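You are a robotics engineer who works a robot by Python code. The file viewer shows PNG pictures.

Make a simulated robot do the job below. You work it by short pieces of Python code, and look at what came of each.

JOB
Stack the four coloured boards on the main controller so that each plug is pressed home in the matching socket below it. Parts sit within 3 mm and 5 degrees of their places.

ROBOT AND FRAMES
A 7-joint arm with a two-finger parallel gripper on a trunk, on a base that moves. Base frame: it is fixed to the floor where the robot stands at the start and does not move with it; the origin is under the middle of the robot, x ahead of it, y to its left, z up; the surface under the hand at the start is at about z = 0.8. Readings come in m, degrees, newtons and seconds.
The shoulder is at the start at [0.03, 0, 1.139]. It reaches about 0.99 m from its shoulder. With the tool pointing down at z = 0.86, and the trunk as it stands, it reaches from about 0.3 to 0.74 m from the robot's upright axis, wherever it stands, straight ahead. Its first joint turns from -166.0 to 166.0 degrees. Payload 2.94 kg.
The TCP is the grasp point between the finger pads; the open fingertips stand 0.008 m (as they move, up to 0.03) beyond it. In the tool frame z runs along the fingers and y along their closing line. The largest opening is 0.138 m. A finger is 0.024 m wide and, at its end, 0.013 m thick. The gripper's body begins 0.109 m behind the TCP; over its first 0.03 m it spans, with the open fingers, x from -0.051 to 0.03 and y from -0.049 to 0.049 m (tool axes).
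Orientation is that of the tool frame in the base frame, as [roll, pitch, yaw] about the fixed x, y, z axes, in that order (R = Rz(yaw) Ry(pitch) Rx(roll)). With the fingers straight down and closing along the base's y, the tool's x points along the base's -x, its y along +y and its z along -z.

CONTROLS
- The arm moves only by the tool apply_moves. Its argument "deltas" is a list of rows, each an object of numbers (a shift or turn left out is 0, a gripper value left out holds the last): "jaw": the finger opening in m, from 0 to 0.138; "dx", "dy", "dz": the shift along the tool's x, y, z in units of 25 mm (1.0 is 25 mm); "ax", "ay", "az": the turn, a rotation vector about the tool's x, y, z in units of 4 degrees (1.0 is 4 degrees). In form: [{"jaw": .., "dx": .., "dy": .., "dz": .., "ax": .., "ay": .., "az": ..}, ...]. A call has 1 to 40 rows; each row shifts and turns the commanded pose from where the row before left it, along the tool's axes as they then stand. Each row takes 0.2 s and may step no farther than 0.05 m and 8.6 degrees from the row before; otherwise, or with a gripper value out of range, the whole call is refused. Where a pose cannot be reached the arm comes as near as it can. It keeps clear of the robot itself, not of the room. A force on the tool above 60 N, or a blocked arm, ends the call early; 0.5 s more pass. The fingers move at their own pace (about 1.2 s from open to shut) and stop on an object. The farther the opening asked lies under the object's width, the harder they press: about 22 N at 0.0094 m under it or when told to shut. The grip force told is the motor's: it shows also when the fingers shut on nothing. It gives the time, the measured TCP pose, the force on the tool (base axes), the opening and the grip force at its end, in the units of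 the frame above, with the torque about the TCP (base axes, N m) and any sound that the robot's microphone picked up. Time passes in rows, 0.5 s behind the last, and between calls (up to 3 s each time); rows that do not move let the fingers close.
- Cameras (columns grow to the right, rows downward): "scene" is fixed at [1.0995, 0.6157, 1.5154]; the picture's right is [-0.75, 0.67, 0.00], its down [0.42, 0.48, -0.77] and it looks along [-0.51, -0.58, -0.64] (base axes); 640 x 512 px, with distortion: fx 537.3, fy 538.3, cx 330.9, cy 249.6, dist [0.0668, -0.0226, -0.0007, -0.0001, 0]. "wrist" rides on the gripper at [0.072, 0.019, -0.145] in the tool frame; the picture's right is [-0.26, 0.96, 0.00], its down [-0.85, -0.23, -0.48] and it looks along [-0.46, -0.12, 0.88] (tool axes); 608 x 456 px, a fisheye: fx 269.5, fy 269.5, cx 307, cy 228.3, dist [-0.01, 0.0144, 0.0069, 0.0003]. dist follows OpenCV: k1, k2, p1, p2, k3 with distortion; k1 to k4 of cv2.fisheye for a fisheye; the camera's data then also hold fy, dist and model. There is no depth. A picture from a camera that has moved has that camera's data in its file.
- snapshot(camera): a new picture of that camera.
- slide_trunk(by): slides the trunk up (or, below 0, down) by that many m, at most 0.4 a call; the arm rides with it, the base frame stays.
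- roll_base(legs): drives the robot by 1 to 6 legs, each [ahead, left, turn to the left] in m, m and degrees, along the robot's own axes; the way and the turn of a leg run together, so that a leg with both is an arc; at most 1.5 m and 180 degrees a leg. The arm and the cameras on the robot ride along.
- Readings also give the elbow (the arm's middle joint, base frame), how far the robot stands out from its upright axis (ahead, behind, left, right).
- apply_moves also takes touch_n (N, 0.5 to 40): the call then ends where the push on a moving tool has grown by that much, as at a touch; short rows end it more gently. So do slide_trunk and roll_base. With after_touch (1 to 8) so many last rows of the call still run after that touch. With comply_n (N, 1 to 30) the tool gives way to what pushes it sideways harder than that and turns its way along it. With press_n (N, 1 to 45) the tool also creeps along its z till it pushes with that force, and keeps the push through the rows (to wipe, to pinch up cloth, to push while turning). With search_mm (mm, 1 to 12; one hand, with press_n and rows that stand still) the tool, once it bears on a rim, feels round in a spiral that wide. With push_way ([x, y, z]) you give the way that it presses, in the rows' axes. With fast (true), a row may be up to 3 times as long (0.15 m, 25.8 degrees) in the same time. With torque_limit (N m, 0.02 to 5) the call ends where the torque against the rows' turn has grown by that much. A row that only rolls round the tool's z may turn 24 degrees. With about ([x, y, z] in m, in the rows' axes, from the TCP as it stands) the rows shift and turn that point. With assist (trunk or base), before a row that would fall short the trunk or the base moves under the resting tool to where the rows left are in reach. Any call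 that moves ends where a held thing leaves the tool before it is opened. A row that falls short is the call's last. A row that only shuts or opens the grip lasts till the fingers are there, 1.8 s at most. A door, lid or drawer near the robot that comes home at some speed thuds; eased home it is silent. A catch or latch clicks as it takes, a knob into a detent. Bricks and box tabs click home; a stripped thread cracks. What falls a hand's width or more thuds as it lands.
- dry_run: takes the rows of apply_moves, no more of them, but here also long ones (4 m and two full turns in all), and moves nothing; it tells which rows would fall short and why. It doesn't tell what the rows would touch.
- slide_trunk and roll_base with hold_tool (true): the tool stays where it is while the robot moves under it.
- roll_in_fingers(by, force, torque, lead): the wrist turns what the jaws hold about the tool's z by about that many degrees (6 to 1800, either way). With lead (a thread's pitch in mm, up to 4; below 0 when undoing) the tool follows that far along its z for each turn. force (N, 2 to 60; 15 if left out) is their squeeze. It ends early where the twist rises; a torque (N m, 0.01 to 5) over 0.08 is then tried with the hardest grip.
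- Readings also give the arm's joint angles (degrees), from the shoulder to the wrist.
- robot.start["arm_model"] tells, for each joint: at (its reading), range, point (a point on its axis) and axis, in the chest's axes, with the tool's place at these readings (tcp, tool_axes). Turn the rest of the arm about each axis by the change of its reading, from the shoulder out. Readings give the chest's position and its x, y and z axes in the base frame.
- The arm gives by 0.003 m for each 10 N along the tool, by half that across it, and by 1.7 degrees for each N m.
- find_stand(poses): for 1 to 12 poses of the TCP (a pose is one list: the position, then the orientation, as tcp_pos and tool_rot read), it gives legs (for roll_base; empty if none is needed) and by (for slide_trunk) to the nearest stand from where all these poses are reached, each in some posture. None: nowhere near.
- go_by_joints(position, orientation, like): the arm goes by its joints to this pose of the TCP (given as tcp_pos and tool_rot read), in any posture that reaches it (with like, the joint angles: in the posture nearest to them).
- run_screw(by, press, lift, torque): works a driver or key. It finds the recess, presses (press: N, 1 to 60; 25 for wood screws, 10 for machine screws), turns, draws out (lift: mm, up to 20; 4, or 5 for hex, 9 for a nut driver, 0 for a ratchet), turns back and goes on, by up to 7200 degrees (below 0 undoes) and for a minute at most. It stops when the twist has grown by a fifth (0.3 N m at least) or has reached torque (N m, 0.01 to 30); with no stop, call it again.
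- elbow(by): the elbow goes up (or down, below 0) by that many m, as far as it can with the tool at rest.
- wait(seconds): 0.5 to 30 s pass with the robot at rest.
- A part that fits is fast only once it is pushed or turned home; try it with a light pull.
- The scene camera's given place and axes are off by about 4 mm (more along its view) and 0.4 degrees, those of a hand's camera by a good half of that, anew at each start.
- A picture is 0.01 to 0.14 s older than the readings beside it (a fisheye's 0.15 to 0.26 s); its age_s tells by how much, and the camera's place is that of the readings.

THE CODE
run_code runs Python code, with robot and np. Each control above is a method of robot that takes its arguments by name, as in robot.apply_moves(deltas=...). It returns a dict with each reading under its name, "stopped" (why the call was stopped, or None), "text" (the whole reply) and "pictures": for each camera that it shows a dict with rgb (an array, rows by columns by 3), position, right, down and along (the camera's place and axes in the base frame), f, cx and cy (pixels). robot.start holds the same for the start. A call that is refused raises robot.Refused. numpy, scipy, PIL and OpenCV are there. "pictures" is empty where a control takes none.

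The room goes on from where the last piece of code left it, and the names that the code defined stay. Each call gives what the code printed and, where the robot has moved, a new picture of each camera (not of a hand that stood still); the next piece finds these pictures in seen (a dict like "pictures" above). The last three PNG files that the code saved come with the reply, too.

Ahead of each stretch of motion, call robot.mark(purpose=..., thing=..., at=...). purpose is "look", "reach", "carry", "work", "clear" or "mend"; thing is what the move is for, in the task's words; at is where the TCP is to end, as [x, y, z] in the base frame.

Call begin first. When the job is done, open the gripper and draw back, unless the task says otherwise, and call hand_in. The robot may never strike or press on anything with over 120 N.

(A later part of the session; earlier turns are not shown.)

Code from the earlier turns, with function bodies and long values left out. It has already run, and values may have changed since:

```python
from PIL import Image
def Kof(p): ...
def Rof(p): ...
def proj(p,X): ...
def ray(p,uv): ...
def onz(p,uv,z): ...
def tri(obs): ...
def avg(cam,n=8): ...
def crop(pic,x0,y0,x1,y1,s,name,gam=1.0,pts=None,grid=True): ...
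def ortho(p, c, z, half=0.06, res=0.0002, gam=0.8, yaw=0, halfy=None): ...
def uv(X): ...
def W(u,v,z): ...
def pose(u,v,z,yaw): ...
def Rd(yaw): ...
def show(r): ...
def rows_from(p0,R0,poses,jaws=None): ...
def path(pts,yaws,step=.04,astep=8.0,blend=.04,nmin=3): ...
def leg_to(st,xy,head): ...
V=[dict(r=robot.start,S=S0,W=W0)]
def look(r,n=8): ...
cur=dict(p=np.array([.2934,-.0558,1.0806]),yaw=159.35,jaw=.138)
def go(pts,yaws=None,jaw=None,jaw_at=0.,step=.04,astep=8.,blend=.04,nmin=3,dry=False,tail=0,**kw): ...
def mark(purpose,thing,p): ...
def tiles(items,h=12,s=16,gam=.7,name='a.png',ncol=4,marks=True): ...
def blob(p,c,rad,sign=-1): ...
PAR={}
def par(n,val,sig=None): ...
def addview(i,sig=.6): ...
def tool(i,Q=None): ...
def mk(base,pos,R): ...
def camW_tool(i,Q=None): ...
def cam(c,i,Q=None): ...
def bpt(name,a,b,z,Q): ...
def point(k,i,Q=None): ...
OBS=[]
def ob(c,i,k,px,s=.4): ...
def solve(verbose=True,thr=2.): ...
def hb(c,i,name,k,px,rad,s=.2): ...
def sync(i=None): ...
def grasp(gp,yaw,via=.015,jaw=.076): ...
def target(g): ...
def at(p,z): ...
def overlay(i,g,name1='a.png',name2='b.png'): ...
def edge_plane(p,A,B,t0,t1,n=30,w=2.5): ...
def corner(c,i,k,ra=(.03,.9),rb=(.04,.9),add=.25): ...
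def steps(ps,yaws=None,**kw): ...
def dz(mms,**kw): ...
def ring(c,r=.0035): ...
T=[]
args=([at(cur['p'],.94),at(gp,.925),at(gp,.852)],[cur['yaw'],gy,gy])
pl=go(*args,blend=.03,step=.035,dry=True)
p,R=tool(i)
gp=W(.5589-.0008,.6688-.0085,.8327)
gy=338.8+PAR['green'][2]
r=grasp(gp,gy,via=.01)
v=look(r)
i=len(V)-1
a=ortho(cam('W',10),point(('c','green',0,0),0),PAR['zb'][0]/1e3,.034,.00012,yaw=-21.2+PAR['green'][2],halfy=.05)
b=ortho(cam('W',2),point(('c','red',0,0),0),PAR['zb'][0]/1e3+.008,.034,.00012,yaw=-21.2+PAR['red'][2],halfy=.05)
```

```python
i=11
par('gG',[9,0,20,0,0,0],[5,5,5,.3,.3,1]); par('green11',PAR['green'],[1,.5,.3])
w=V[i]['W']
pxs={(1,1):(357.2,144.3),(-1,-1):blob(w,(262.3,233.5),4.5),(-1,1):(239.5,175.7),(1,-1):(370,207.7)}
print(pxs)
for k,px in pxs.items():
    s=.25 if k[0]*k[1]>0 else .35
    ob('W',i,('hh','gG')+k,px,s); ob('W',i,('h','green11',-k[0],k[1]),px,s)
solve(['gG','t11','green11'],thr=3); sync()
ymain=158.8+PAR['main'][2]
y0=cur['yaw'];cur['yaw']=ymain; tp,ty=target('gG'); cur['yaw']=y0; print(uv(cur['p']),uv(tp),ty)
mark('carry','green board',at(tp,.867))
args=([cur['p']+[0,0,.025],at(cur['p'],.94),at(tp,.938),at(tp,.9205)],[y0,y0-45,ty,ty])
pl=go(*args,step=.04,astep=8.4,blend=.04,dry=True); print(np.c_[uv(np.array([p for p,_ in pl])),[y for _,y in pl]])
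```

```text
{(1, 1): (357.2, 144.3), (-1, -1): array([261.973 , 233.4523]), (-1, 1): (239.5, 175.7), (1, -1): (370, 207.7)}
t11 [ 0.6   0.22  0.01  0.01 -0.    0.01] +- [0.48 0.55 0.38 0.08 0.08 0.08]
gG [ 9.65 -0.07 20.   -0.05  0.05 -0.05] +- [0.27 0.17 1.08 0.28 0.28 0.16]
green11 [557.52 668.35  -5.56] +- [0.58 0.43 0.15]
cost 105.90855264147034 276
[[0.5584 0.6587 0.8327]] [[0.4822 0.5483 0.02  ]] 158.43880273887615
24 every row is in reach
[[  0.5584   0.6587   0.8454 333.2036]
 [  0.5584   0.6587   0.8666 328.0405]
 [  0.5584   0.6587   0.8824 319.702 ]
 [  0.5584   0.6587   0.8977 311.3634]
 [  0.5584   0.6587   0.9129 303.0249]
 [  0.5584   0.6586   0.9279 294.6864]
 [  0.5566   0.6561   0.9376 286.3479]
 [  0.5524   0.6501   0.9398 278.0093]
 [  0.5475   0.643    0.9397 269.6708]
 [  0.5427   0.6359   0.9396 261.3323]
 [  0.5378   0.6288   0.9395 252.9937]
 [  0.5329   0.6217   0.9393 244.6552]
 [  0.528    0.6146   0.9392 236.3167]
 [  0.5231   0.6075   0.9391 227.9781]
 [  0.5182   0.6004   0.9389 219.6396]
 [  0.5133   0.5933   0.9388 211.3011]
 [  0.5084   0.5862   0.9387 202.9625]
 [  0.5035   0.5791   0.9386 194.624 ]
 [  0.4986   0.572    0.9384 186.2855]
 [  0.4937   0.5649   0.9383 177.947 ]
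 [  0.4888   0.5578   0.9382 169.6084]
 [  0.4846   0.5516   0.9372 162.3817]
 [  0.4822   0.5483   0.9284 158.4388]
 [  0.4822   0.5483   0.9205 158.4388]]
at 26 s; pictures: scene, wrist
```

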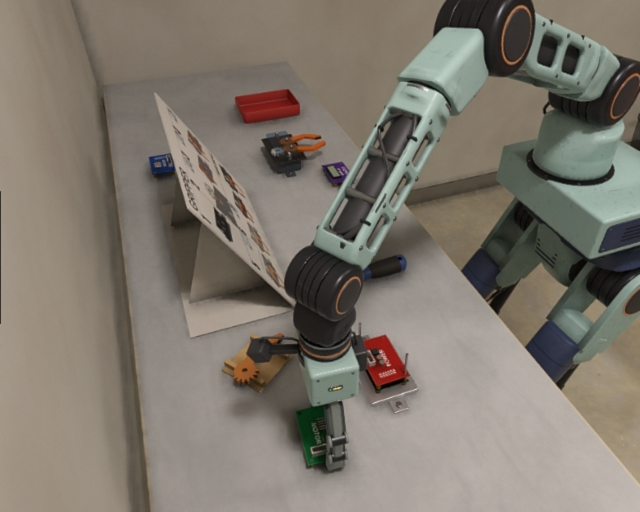

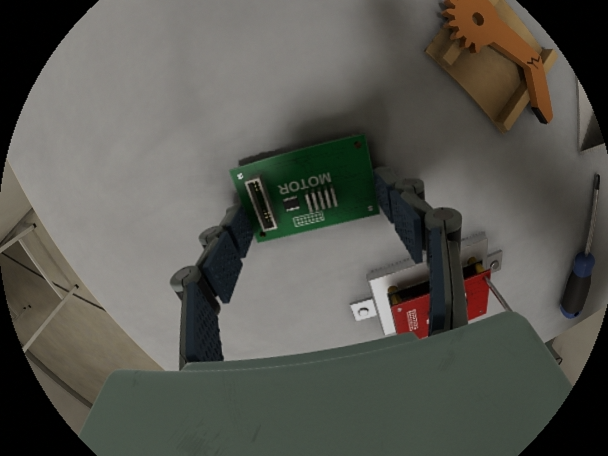

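```python
args[0][-1]=at(tp,.9225)
r=go(*args,step=.04,astep=8.4,blend=.04)
v=look(r); i=len(V)-1; addview(i)
par('z1',832.6,3)
_point=point
def point(k,i,Q=None):
    Q=Q or PAR
    if k[0] in('sc','sh'):
        D=Q['dim'];L=D[:2] if k[0]=='sc' else D[2:]
        return bpt('s'+k[1],k[2]*L[0],k[3]*L[1],Q['z'+k[1]][0],Q)
    return _point(k,i,Q)
par('s1',PAR['main'],[.5,.5,.3])
def overlay(i,g,lev=None,name1='a.png',name2='b.png'):
    ks=[('c','main',a,b) for a in(1,-1) for b in (1,-1)]+[('rod',1),('rod',-1)]
    if g: ks+=[(t,g,a,b) for t in('hc','hh') for a in(1,-1) for b in (1,-1)]
    if lev: ks+=[(t,lev,a,b) for t in('sc','sh') for a in(1,-1) for b in (1,-1)]
    X=np.array([point(k,i) for k in ks])
    crop(V[i]['W'],215,95,405,270,7,name1,.7,pts=proj(cam('W',i),X))
    crop(V[i]['S'],340,295,430,400,12,name2,.7,pts=proj(cam('S',i),X))
overlay(i,'gG','1')
```

```text
{'stopped': None, 'clock': 31.6, 'tcp_pos': [0.6866, 0.2506, 0.9214], 'tool_rot': [-180.0, 0.1, 158.2], 'contact_force': [0.3, -0.2, -1.1], 'moment': [0.02, 0.01, 0.02], 'finger_gap': 0.0878, 'grip_force': 22.2, 'joint angles': [-40.8, 35.5, -26.4, 103.5, 20.9, 45.8, 5.0], 'elbow': [0.419, 0.3187, 1.4116], "joints allow a turn about the tool's z of": [200.0, -240.0], 'trunk travel left (down, up)': [-0.359, 0.095], 'robot x, y, heading': [0.168, 0.26, -20.8], 'chest position': [0.1665, 0.2632, 1.1392]}
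rows 24 cmd [[0.4822 0.5483 0.9225]] 158.43880273887615 meas [[0.4819 0.5495 0.9214]]
at 32 s; pictures: scene, wrist, a.png, b.png
```

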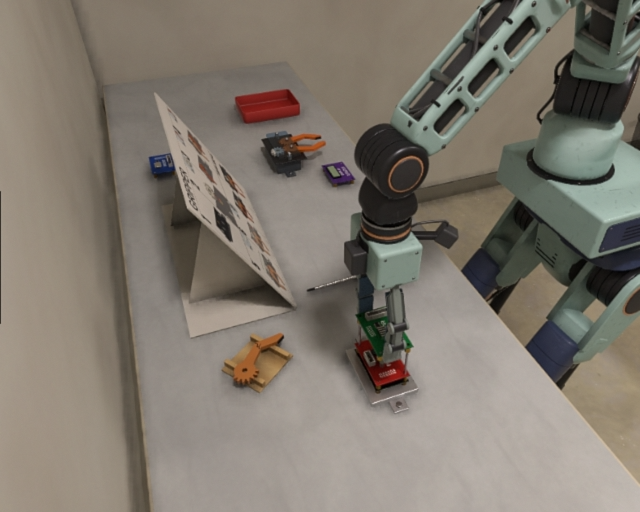

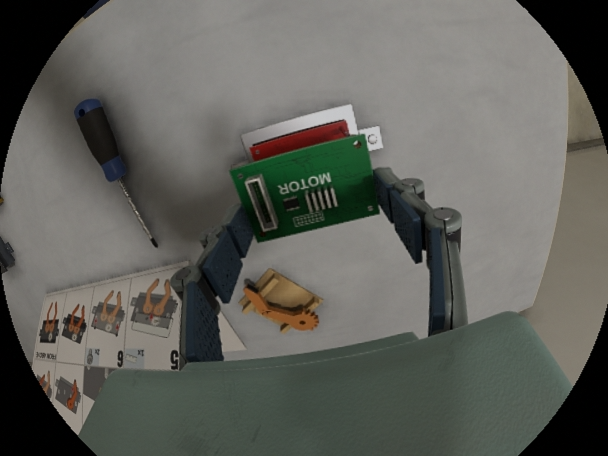

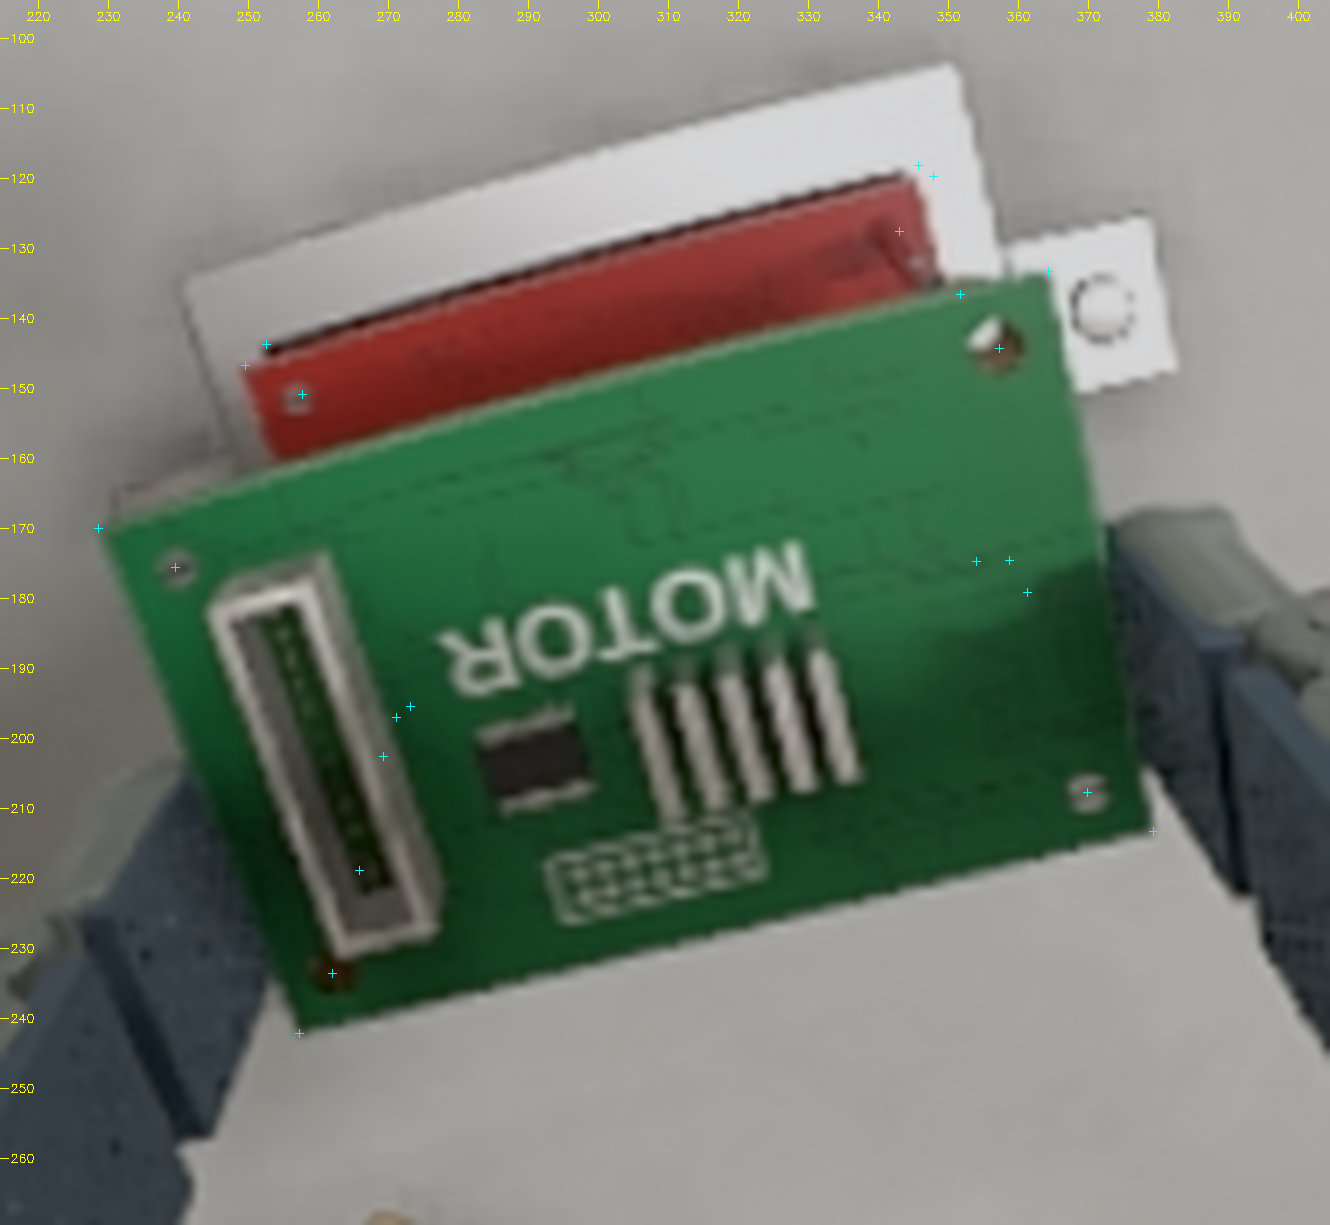

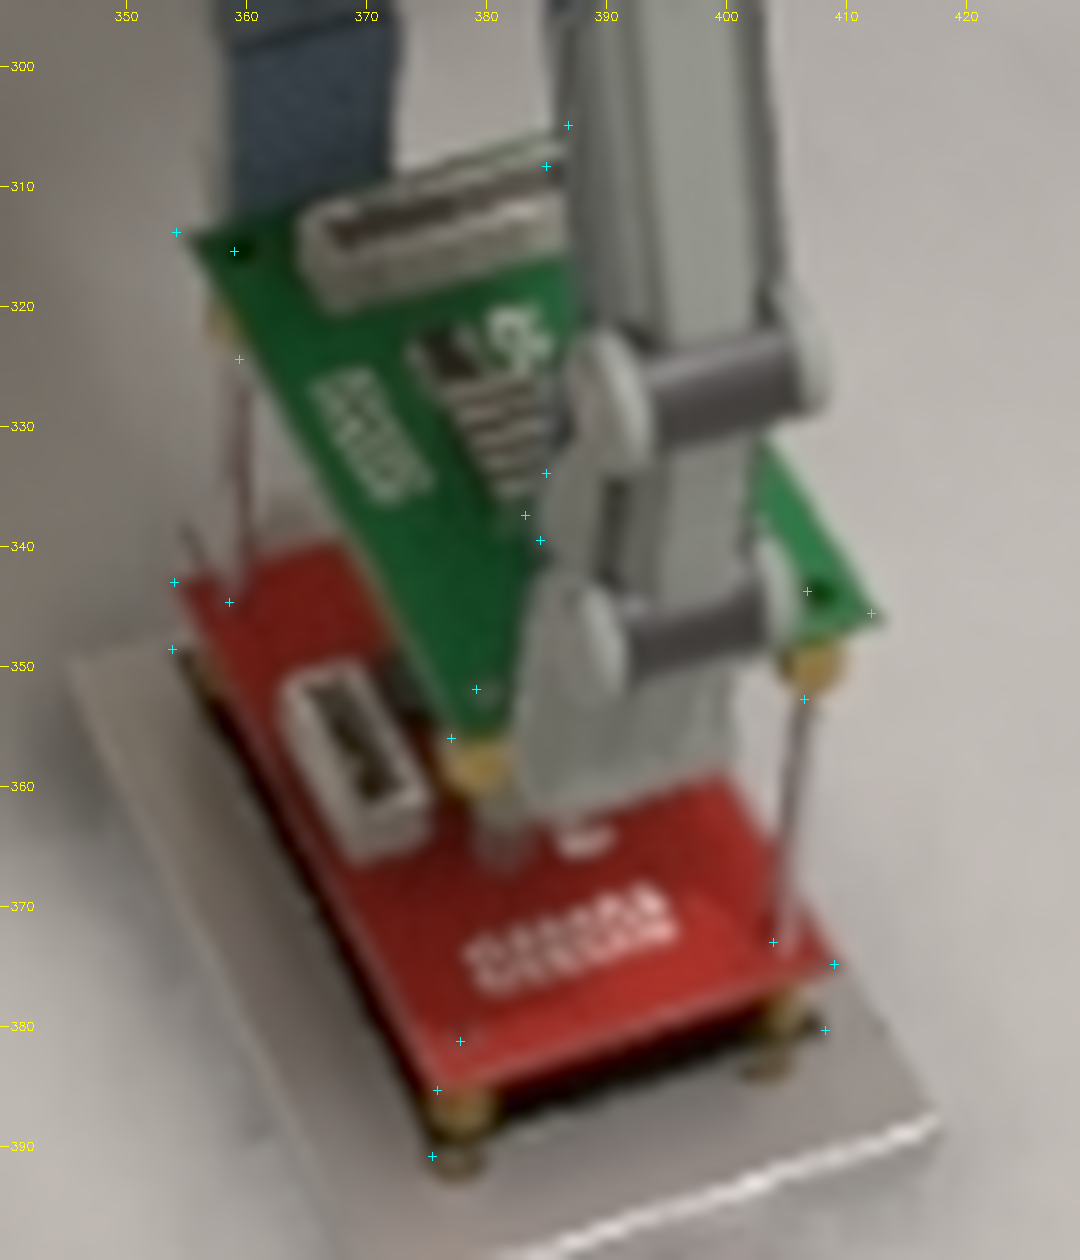

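```python
i=12;w=V[i]['W'];s=V[i]['S']
it=[]
def o2(c,i,k,px,sg): ob(c,i,k,px,sg); it.append((V[i][c],px))
o2('W',i,('sc','1',-1,-1),(248.8,147.1),.45);o2('W',i,('sc','1',1,-1),(345.7,119.9),.45);o2('W',i,('sh','1',-1,-1),blob(w,(257,151.5),3.5,1),.3)
o2('W',i,('c','main',-1,-1),(251.8,144.2),.45);o2('W',i,('c','main',1,-1),(343.9,118.5),.45)
o2('S',i,('hh','gG',1,1),blob(s,(407.5,343.8),2.3),.25);o2('S',i,('hh','gG',-1,-1),(359.5,315.2),.3)
o2('S',i,('hc','gG',1,1),(413.1,345.8),.45);o2('S',i,('hc','gG',-1,-1),(354.6,313.8),.45)
par('tabL',[555,538,804]);par('tabR',[410,539,804])
o2('W',i,('p','tabL'),(372.1,138.6),.3);o2('S',0,('p','tabL'),(398.5,404.2),.4);o2('W',4,('p','tabL'),(216.4,131.2),.6)
o2('W',4,('p','tabR'),(341.5,94),.3);o2('W',5,('p','tabR'),(376.7,151.4),.3);o2('S',0,('p','tabR'),(363.8,339.6),.5);o2('W',6,('p','tabR'),(379.5,154),.3)
ob('S',10,('sh','1',1,1),(378.1,380.8));ob('S',10,('sh','1',-1,-1),(383.2,337.1));ob('S',10,('sc','1',-1,-1),(384.9,333.9))
tiles(it,h=9,s=20)
solve(['main','zm','zr','z1','s1','gG','t12','tabL','tabR','wc'])
p,R=tool(i);print('now',uv(p),R.as_euler('xyz',degrees=True)); tp,ty=target('gG'); print(uv(tp),ty)
```

```text
wc [-1.44  2.04  4.32  0.19  0.15  0.08] +- [0.25 0.48 0.88 0.07 0.06 0.05]
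zm [818.84] +- [1.03]
zr [880.83] +- [1.1]
main [482.1  538.72  -0.31] +- [0.27 0.26 0.11]
gG [ 9.81  0.04 19.69  0.    0.01 -0.05] +- [0.23 0.16 0.98 0.24 0.27 0.14]
t12 [ 0.25  0.93  0.81 -0.01 -0.02 -0.01] +- [0.36 0.38 0.51 0.08 0.08 0.08]
z1 [832.64] +- [1.13]
s1 [482.02 538.55  -0.21] +- [0.33 0.29 0.2 ]
tabL [549.95 538.85 803.05] +- [0.42 0.4  1.26]
tabR [414.29 538.3  802.98] +- [0.41 0.39 1.6 ]
res W 2 ('c', 'purple', 1, -1) [-0.99  0.27]
res S 0 ('c', 'main', 1, 1) [-0.13  0.88]
res S 0 ('rod', -1) [-0.12  1.36]
cost 124.5842303218239 314
now [[0.4829 0.5494 0.9222]] [180.       0.1181 158.1932]
[[0.482  0.5485 0.0197]] 158.44670826295672
at 32 s; pictures: a.png
```

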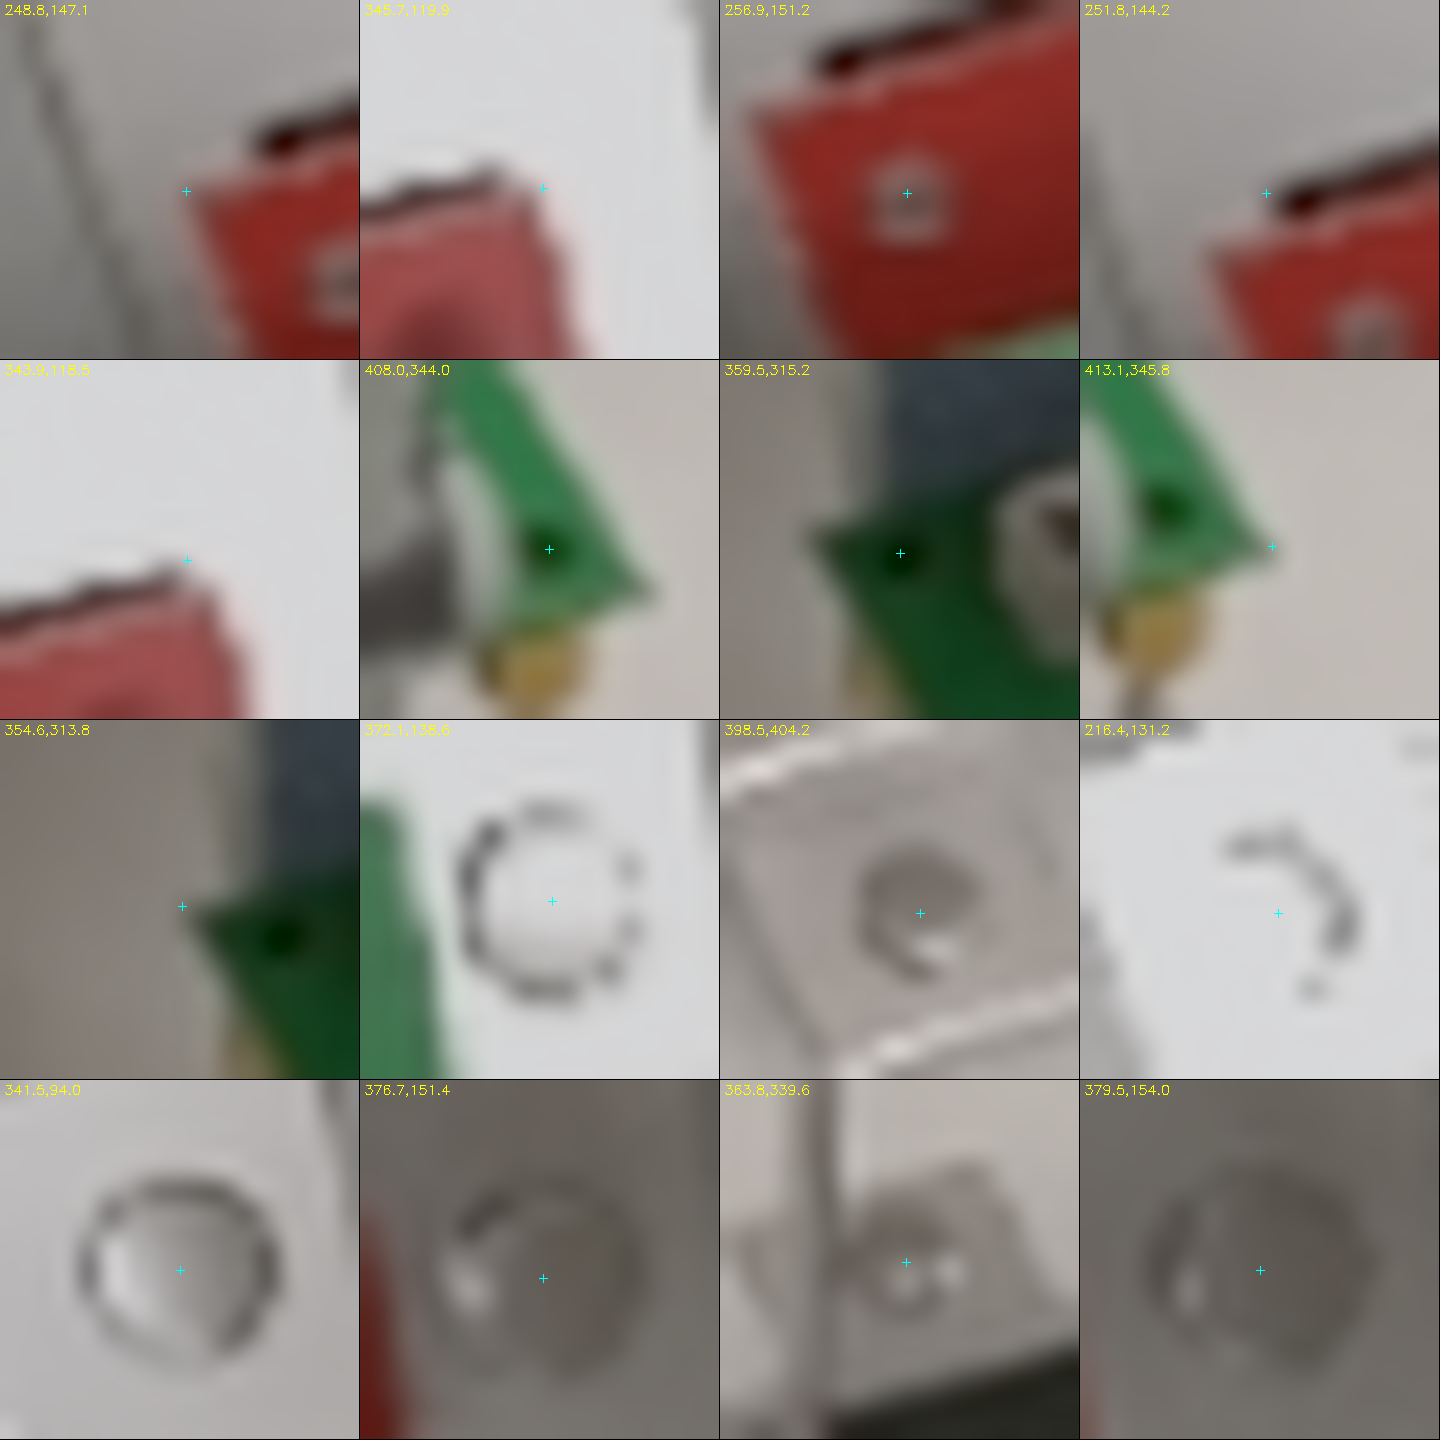

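```python
def thread(t,ty,zseat):
    z0=cur['p'][2]
    zs=[z0-(z0-.9145)*f for f in(.35,.7,1.)]+[.9125,.9105,.908,.905]
    r=steps([at(t,z) for z in zs],[ty]*len(zs),touch_n=4)
    if r['stopped'] or abs(r['contact_force'][2])>3: return r
    F=np.array(r['contact_force']);F[2]=0
    if np.linalg.norm(F)>1.5: t=t+F*.0002
    za=zseat+.009; n=max(1,int(np.ceil((.905-za)/.005)))
    zs=(list(np.linspace(.905,za,n+1)[1:]) if za<.904 else [])+[zseat+d for d in(.006,.004,.002,0,-.002,-.004,-.005)]
    return steps([at(t,z) for z in zs],touch_n=8)
sync()
r=thread(W(.4821,.5486,0),ty,.866)
v=look(r); i=len(V)-1; addview(i); overlay(i,'gG','1')
```

```text
{'stopped': None, 'clock': 33.4, 'tcp_pos': [0.6845, 0.2516, 0.9077], 'tool_rot': [179.9, 0.2, 158.3], 'contact_force': [0.4, -0.4, -0.2], 'moment': [0.0, 0.01, 0.02], 'finger_gap': 0.0878, 'grip_force': 22.2, 'joint angles': [-40.1, 36.8, -25.4, 104.2, 21.7, 43.8, 4.3], 'elbow': [0.4294, 0.3211, 1.4095], "joints allow a turn about the tool's z of": [200.0, -240.0], 'trunk travel left (down, up)': [-0.359, 0.095], 'robot x, y, heading': [0.168, 0.26, -20.8], 'chest position': [0.1665, 0.2632, 1.1392]}
cmd [[0.4821 0.5486 0.905 ]] meas [[0.4821 0.5472 0.9077]]
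{'stopped': "stopped in row 13: the force on the tool changed by as much as was asked; the commanded pose now lies on the row's line, as far along as the tool got", 'clock': 36.6, 'tcp_pos': [0.6856, 0.2518, 0.8685], 'tool_rot': [179.9, 0.2, 158.4], 'contact_force': [1.4, 1.5, 0.9], 'moment': [0.09, -0.01, 0.01], 'finger_gap': 0.0878, 'grip_force': 21.9, 'joint angles': [-38.8, 41.1, -23.9, 104.5, 24.9, 39.4, 1.6], 'elbow': [0.448, 0.3195, 1.3907], "joints allow a turn about the tool's z of": [200.0, -240.0], 'trunk travel left (down, up)': [-0.36, 0.094], 'robot x, y, heading': [0.168, 0.26, -20.8], 'chest position': [0.1666, 0.2634, 1.1394], 'heard': 'snap', 'stopped in row 13': "the force on the tool changed by as much as was asked; the commanded pose now lies on the row's line, as far along as the tool got"}
cmd [[0.4821 0.5486 0.8685]] meas [[0.4827 0.5481 0.8685]]
at 37 s; pictures: scene, wrist, a.png, b.png
```

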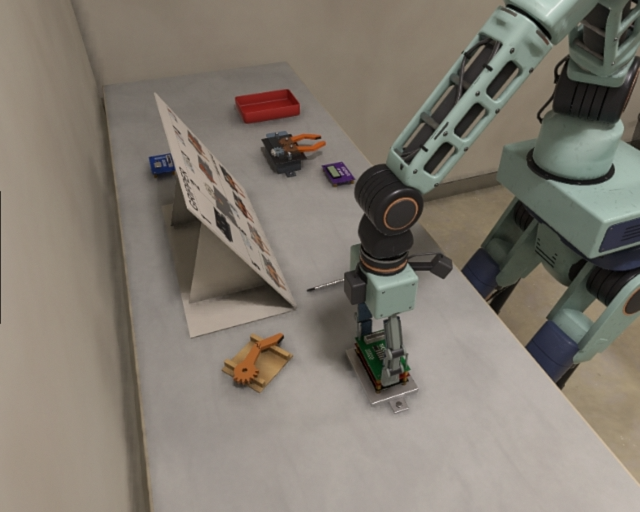

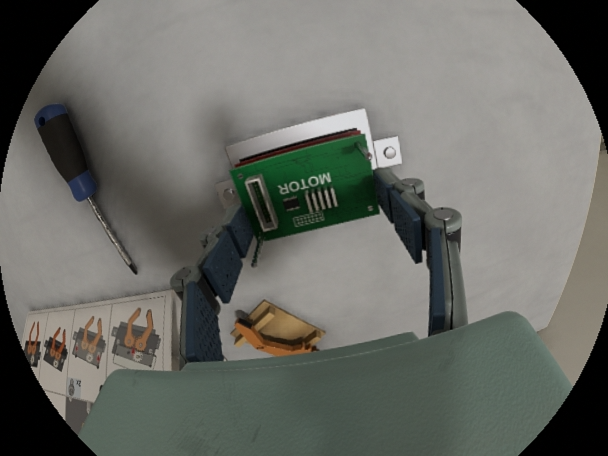

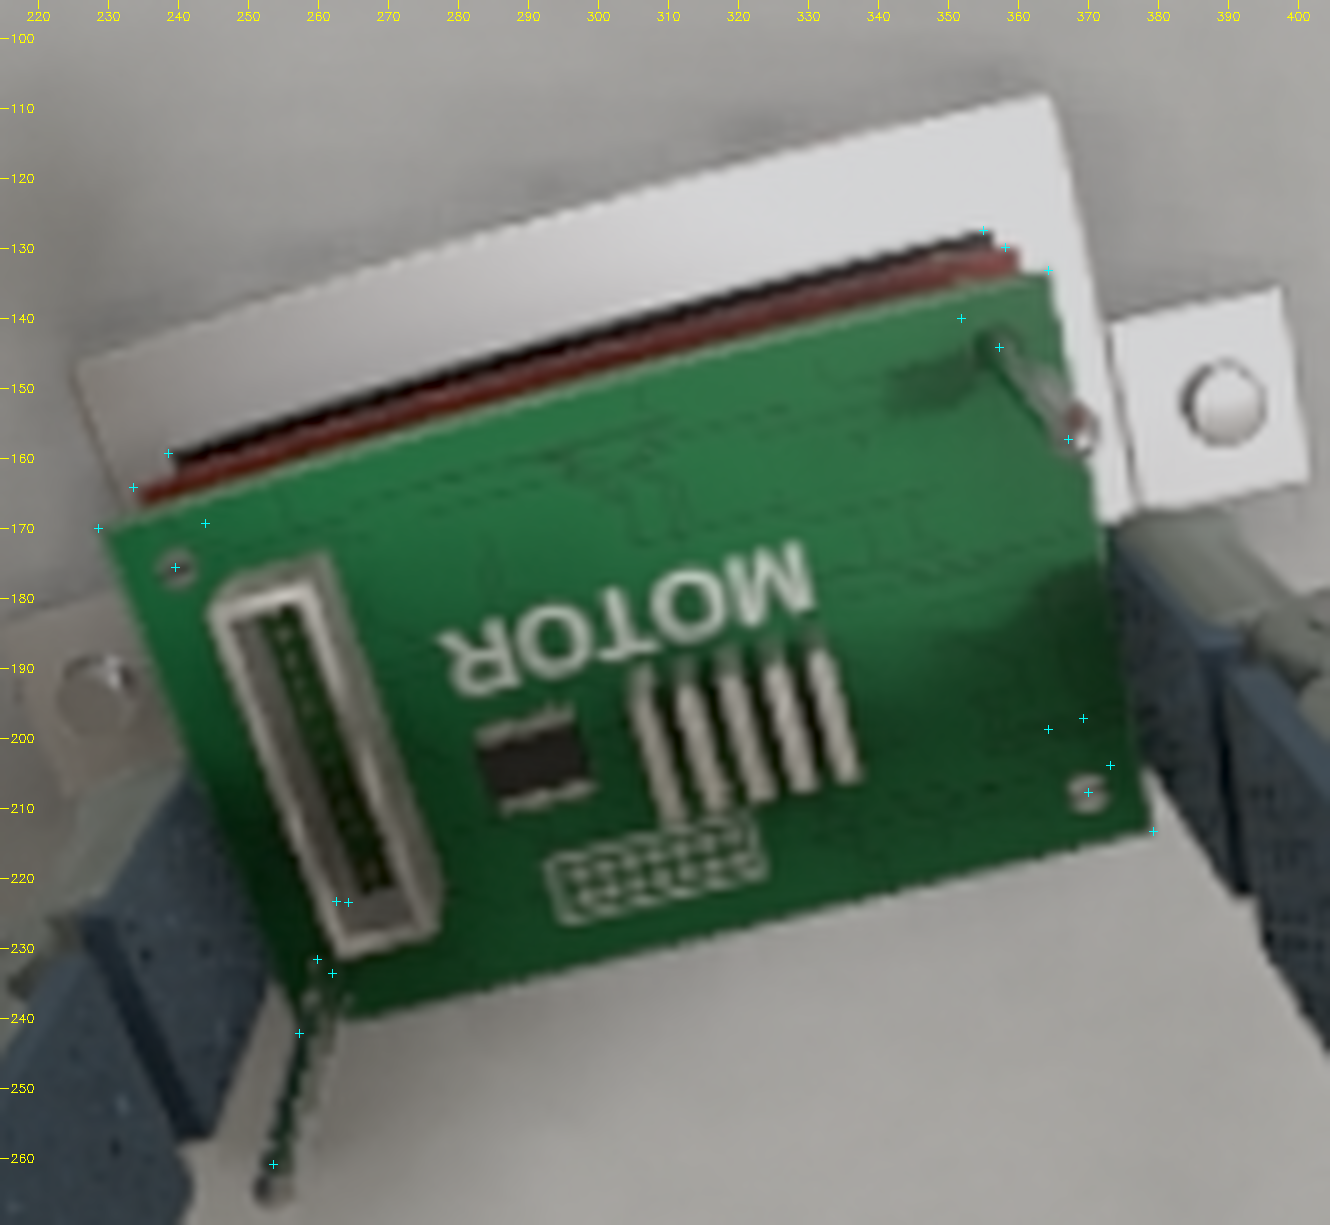

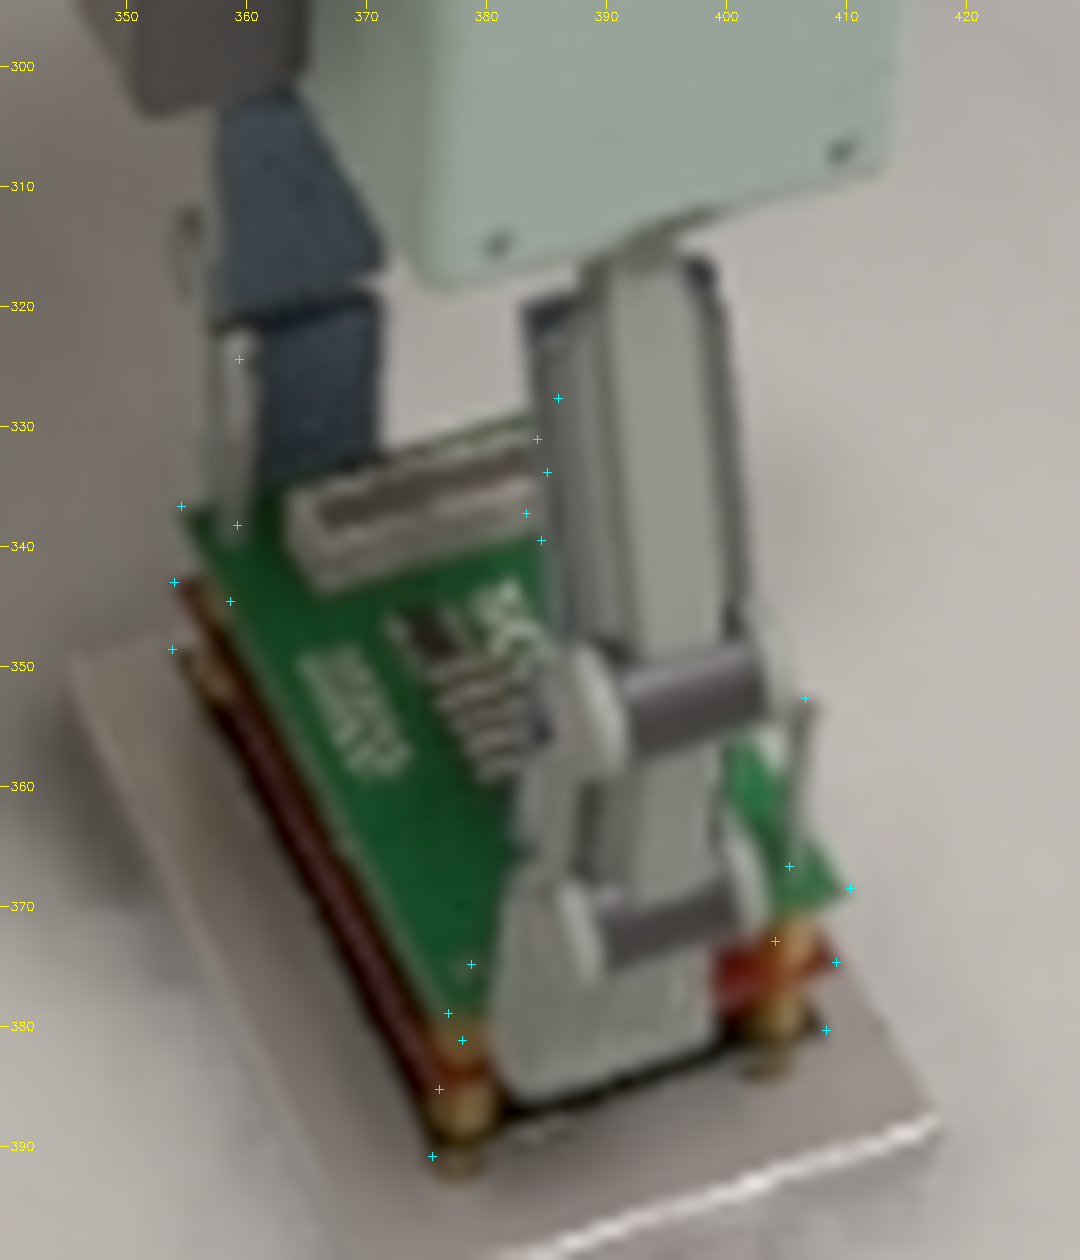

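```python
mark('work','green board',at(cur['p'],.867))
r=dz([3,2.5]); look(r,4); addview(len(V)-1)
r=dz([-4,-3.4]); look(r,4); addview(len(V)-1)
def cmp3():
    Image.fromarray(np.hstack([crop(q['S'],345,310,420,400,8,None,.6) for q in V[-3:]])).save('a.png')
    Image.fromarray(np.vstack([crop(q['W'],215,105,405,185,6,None,.6) for q in V[-3:]])).save('b.png')
cmp3()
i=13
ob('W',i,('p','tabL'),(389.3,152.2),.3);ob('W',i,('p','tabR'),(228.3,194.2),.6)
ob('W',i,('c','main',-1,-1),(238.7,159.6),.45);ob('W',i,('c','main',1,-1),(356.2,127.1),.45);ob('W',i,('sc','1',-1,-1),(233.7,164.5),.45);ob('W',i,('sc','1',1,-1),(359.8,129.8),.45)
ob('S',i,('hc','gG',-1,-1),(354.1,337.1),.45);ob('S',i,('hc','gG',1,1),(410,368.7),.45);ob('S',i,('hh','gG',1,-1),(378.4,375.2),.45)
solve(['main','zm','z1','gG','t13'])
p,R=tool(i);print(uv(p),'board top',point(('hc','gG',0,0),i)[2]*1e3-PAR['zm'])
```

```text
{'stopped': None, 'clock': 37.2, 'tcp_pos': [0.6856, 0.2518, 0.868], 'tool_rot': [179.7, 0.3, 158.4], 'contact_force': [-0.3, 2.5, 13.3], 'mean force': None, 'moment': [0.08, -0.05, 0.02], 'finger_gap': 0.0878, 'heard': None}
{'stopped': None, 'clock': 37.8, 'tcp_pos': [0.6856, 0.2518, 0.868], 'tool_rot': [179.8, 0.3, 158.5], 'contact_force': [0.5, 3.2, -4.8], 'mean force': None, 'moment': [0.09, -0.19, 0.04], 'finger_gap': 0.0878, 'heard': None}
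zm [818.88] +- [1.01]
main [482.17 538.7   -0.29] +- [0.24 0.24 0.11]
gG [ 9.74 -0.   19.84 -0.01  0.02 -0.06] +- [0.22 0.15 0.97 0.23 0.27 0.14]
z1 [832.98] +- [1.06]
t13 [-0.16 -0.52 -1.27 -0.    0.   -0.01] +- [0.32 0.33 0.5  0.08 0.08 0.07]
res W 2 ('c', 'purple', 1, -1) [-0.99  0.26]
res S 0 ('c', 'main', 1, 1) [-0.13  0.9 ]
res S 0 ('rod', -1) [-0.13  1.38]
cost 133.93469413227956 332
[[0.4821 0.5482 0.8672]] board top [28.4706]
at 38 s; pictures: scene, wrist, a.png, b.png
```

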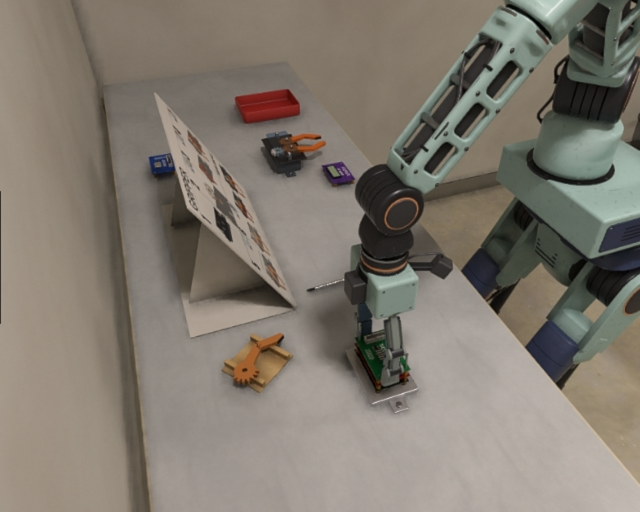

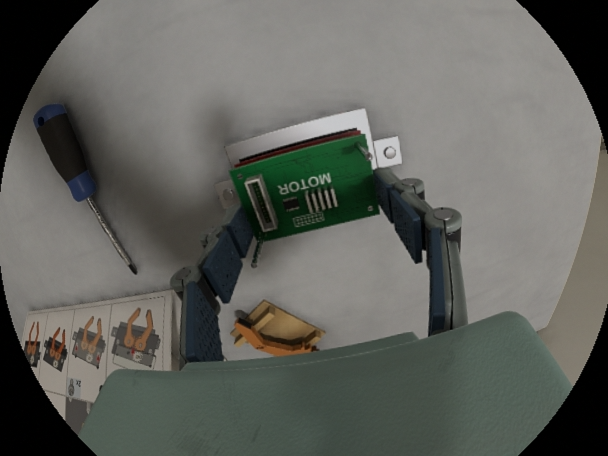

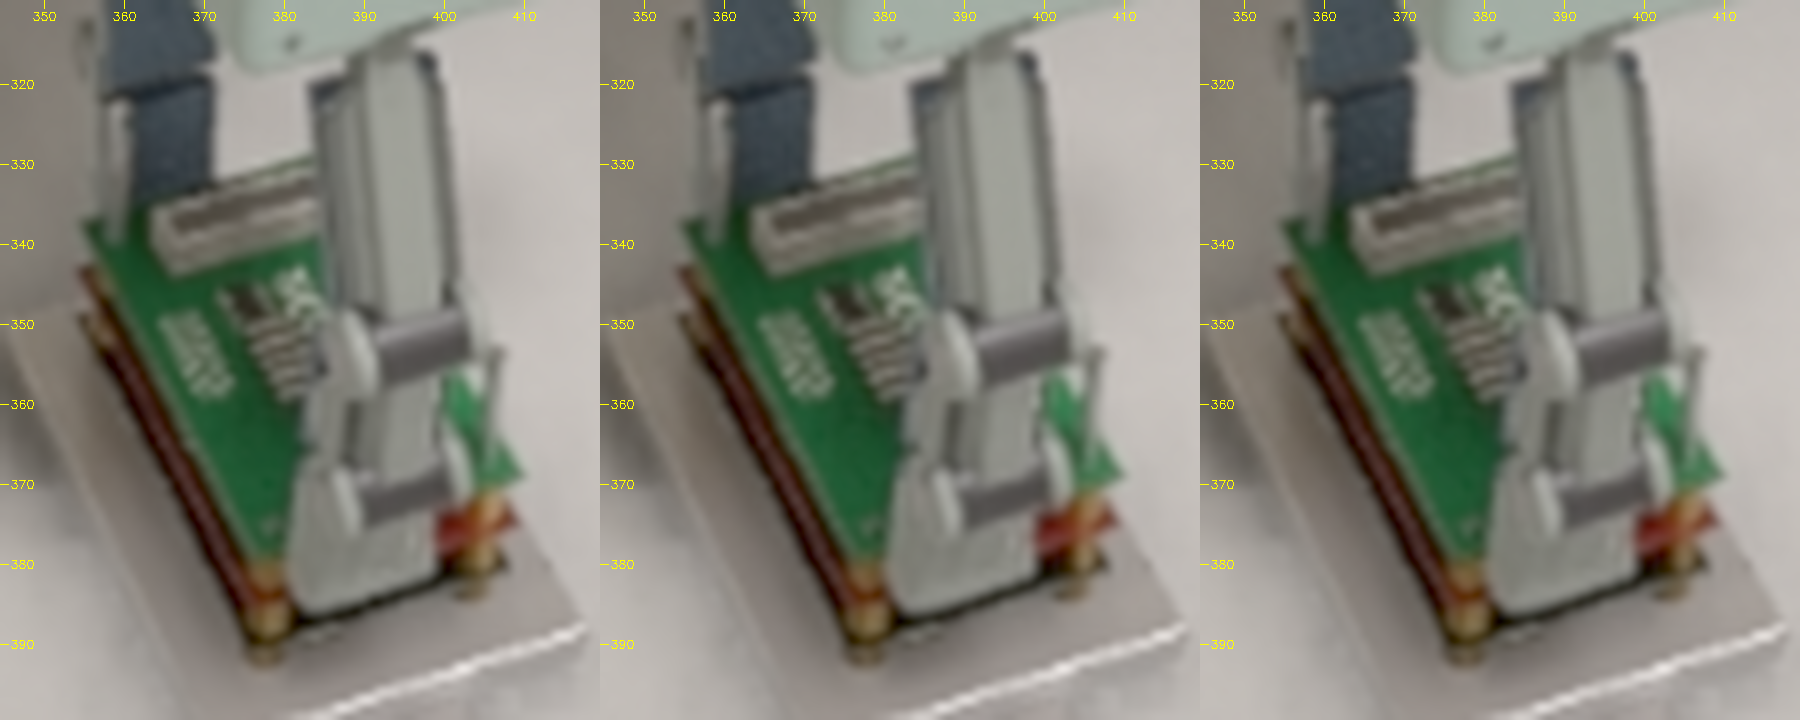

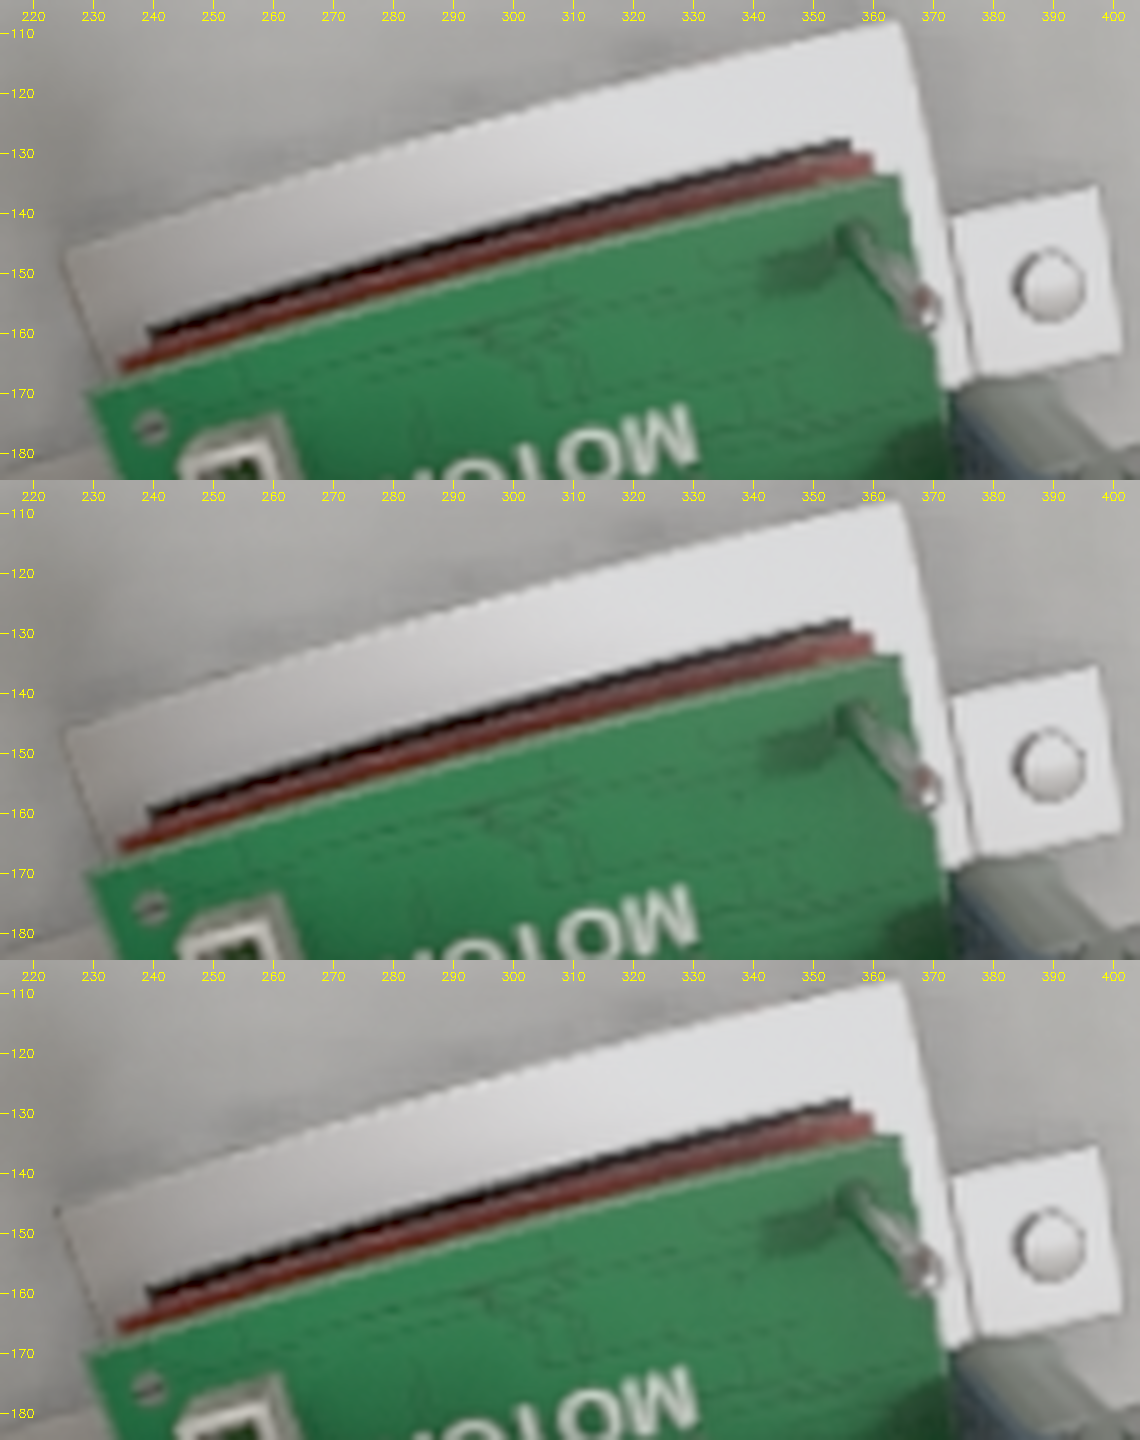

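```python
sync(13); cur['p'][2]+=.0015
mark('clear','green board',W(.46,.53,.96))
r=robot.apply_moves(deltas=[dict(jaw=.106)]); print(r['finger_gap'],r['contact_force'],r.get('heard'),uv(np.array(r['tcp_pos'])))
assert r['finger_gap']>.1
r=go([at(cur['p'],.94),W(.46,.53,.96)],blend=.02,step=.035)
assert r['stopped'] is None
v=look(r); addview(len(V)-1); print(len(V)-1)
crop(v['W'],240,100,420,240,7,'a.png',.7)
crop(v['S'],335,310,430,410,10,'b.png',.7)
leg=leg_to(r['robot x, y, heading'],W(-.26,.083,0),-21.2); print(leg)
mark('reach','blue board',W(-.2907,.7875,.8325))
r=robot.roll_base(legs=[leg]); show(r)
print(uv(np.array(r['tcp_pos'])),uv(np.array(r['robot x, y, heading'])))
v=look(r); addview(len(V)-1,.8); print(len(V)-1)
```

```text
0.1054 [0.1, 0.6, -0.9] None [[0.4826 0.5481 0.8681]]
{'stopped': None, 'clock': 40.2, 'tcp_pos': [0.6565, 0.2369, 0.9614], 'tool_rot': [-179.9, -0.1, 158.5], 'contact_force': [0.2, 0.7, -1.0], 'moment': [0.03, -0.01, 0.01], 'finger_gap': 0.1054, 'grip_force': 0.0, 'joint angles': [-41.7, 28.2, -28.7, 108.2, 17.8, 48.1, 4.7], 'elbow': [0.3858, 0.3078, 1.4431], "joints allow a turn about the tool's z of": [200.0, -240.0], 'trunk travel left (down, up)': [-0.359, 0.094], 'robot x, y, heading': [0.168, 0.26, -20.8], 'chest position': [0.1679, 0.2639, 1.1401]}
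rows 5 cmd [[0.46 0.53 0.96]] 158.3941009758955 meas [[0.4583 0.5264 0.9614]]
16
[0.018426117617310243, -0.5632260102603683, -0.4000000000000006]
{'stopped': None, 'clock': 45.7, 'tcp_pos': [0.4788, -0.2925, 0.9615], 'tool_rot': [-179.9, -0.2, 158.5], 'contact_force': [-1.0, 0.5, 0.4], 'moment': [-0.01, 0.03, 0.0], 'finger_gap': 0.1054, 'grip_force': 0.1, 'joint angles': [-41.6, 28.4, -28.7, 107.9, 17.8, 48.3, 4.7], 'elbow': [0.2084, -0.2216, 1.4423], 'trunk travel left (down, up)': [-0.36, 0.094], 'robot x, y, heading': [-0.0131, -0.2647, -20.6], 'chest position': [-0.0122, -0.2671, 1.14]}
[[-0.0996  0.5522  0.9615]] [[ -0.2515   0.0835 -20.6   ]]
17
at 46 s; pictures: scene, wrist, a.png, b.png
```

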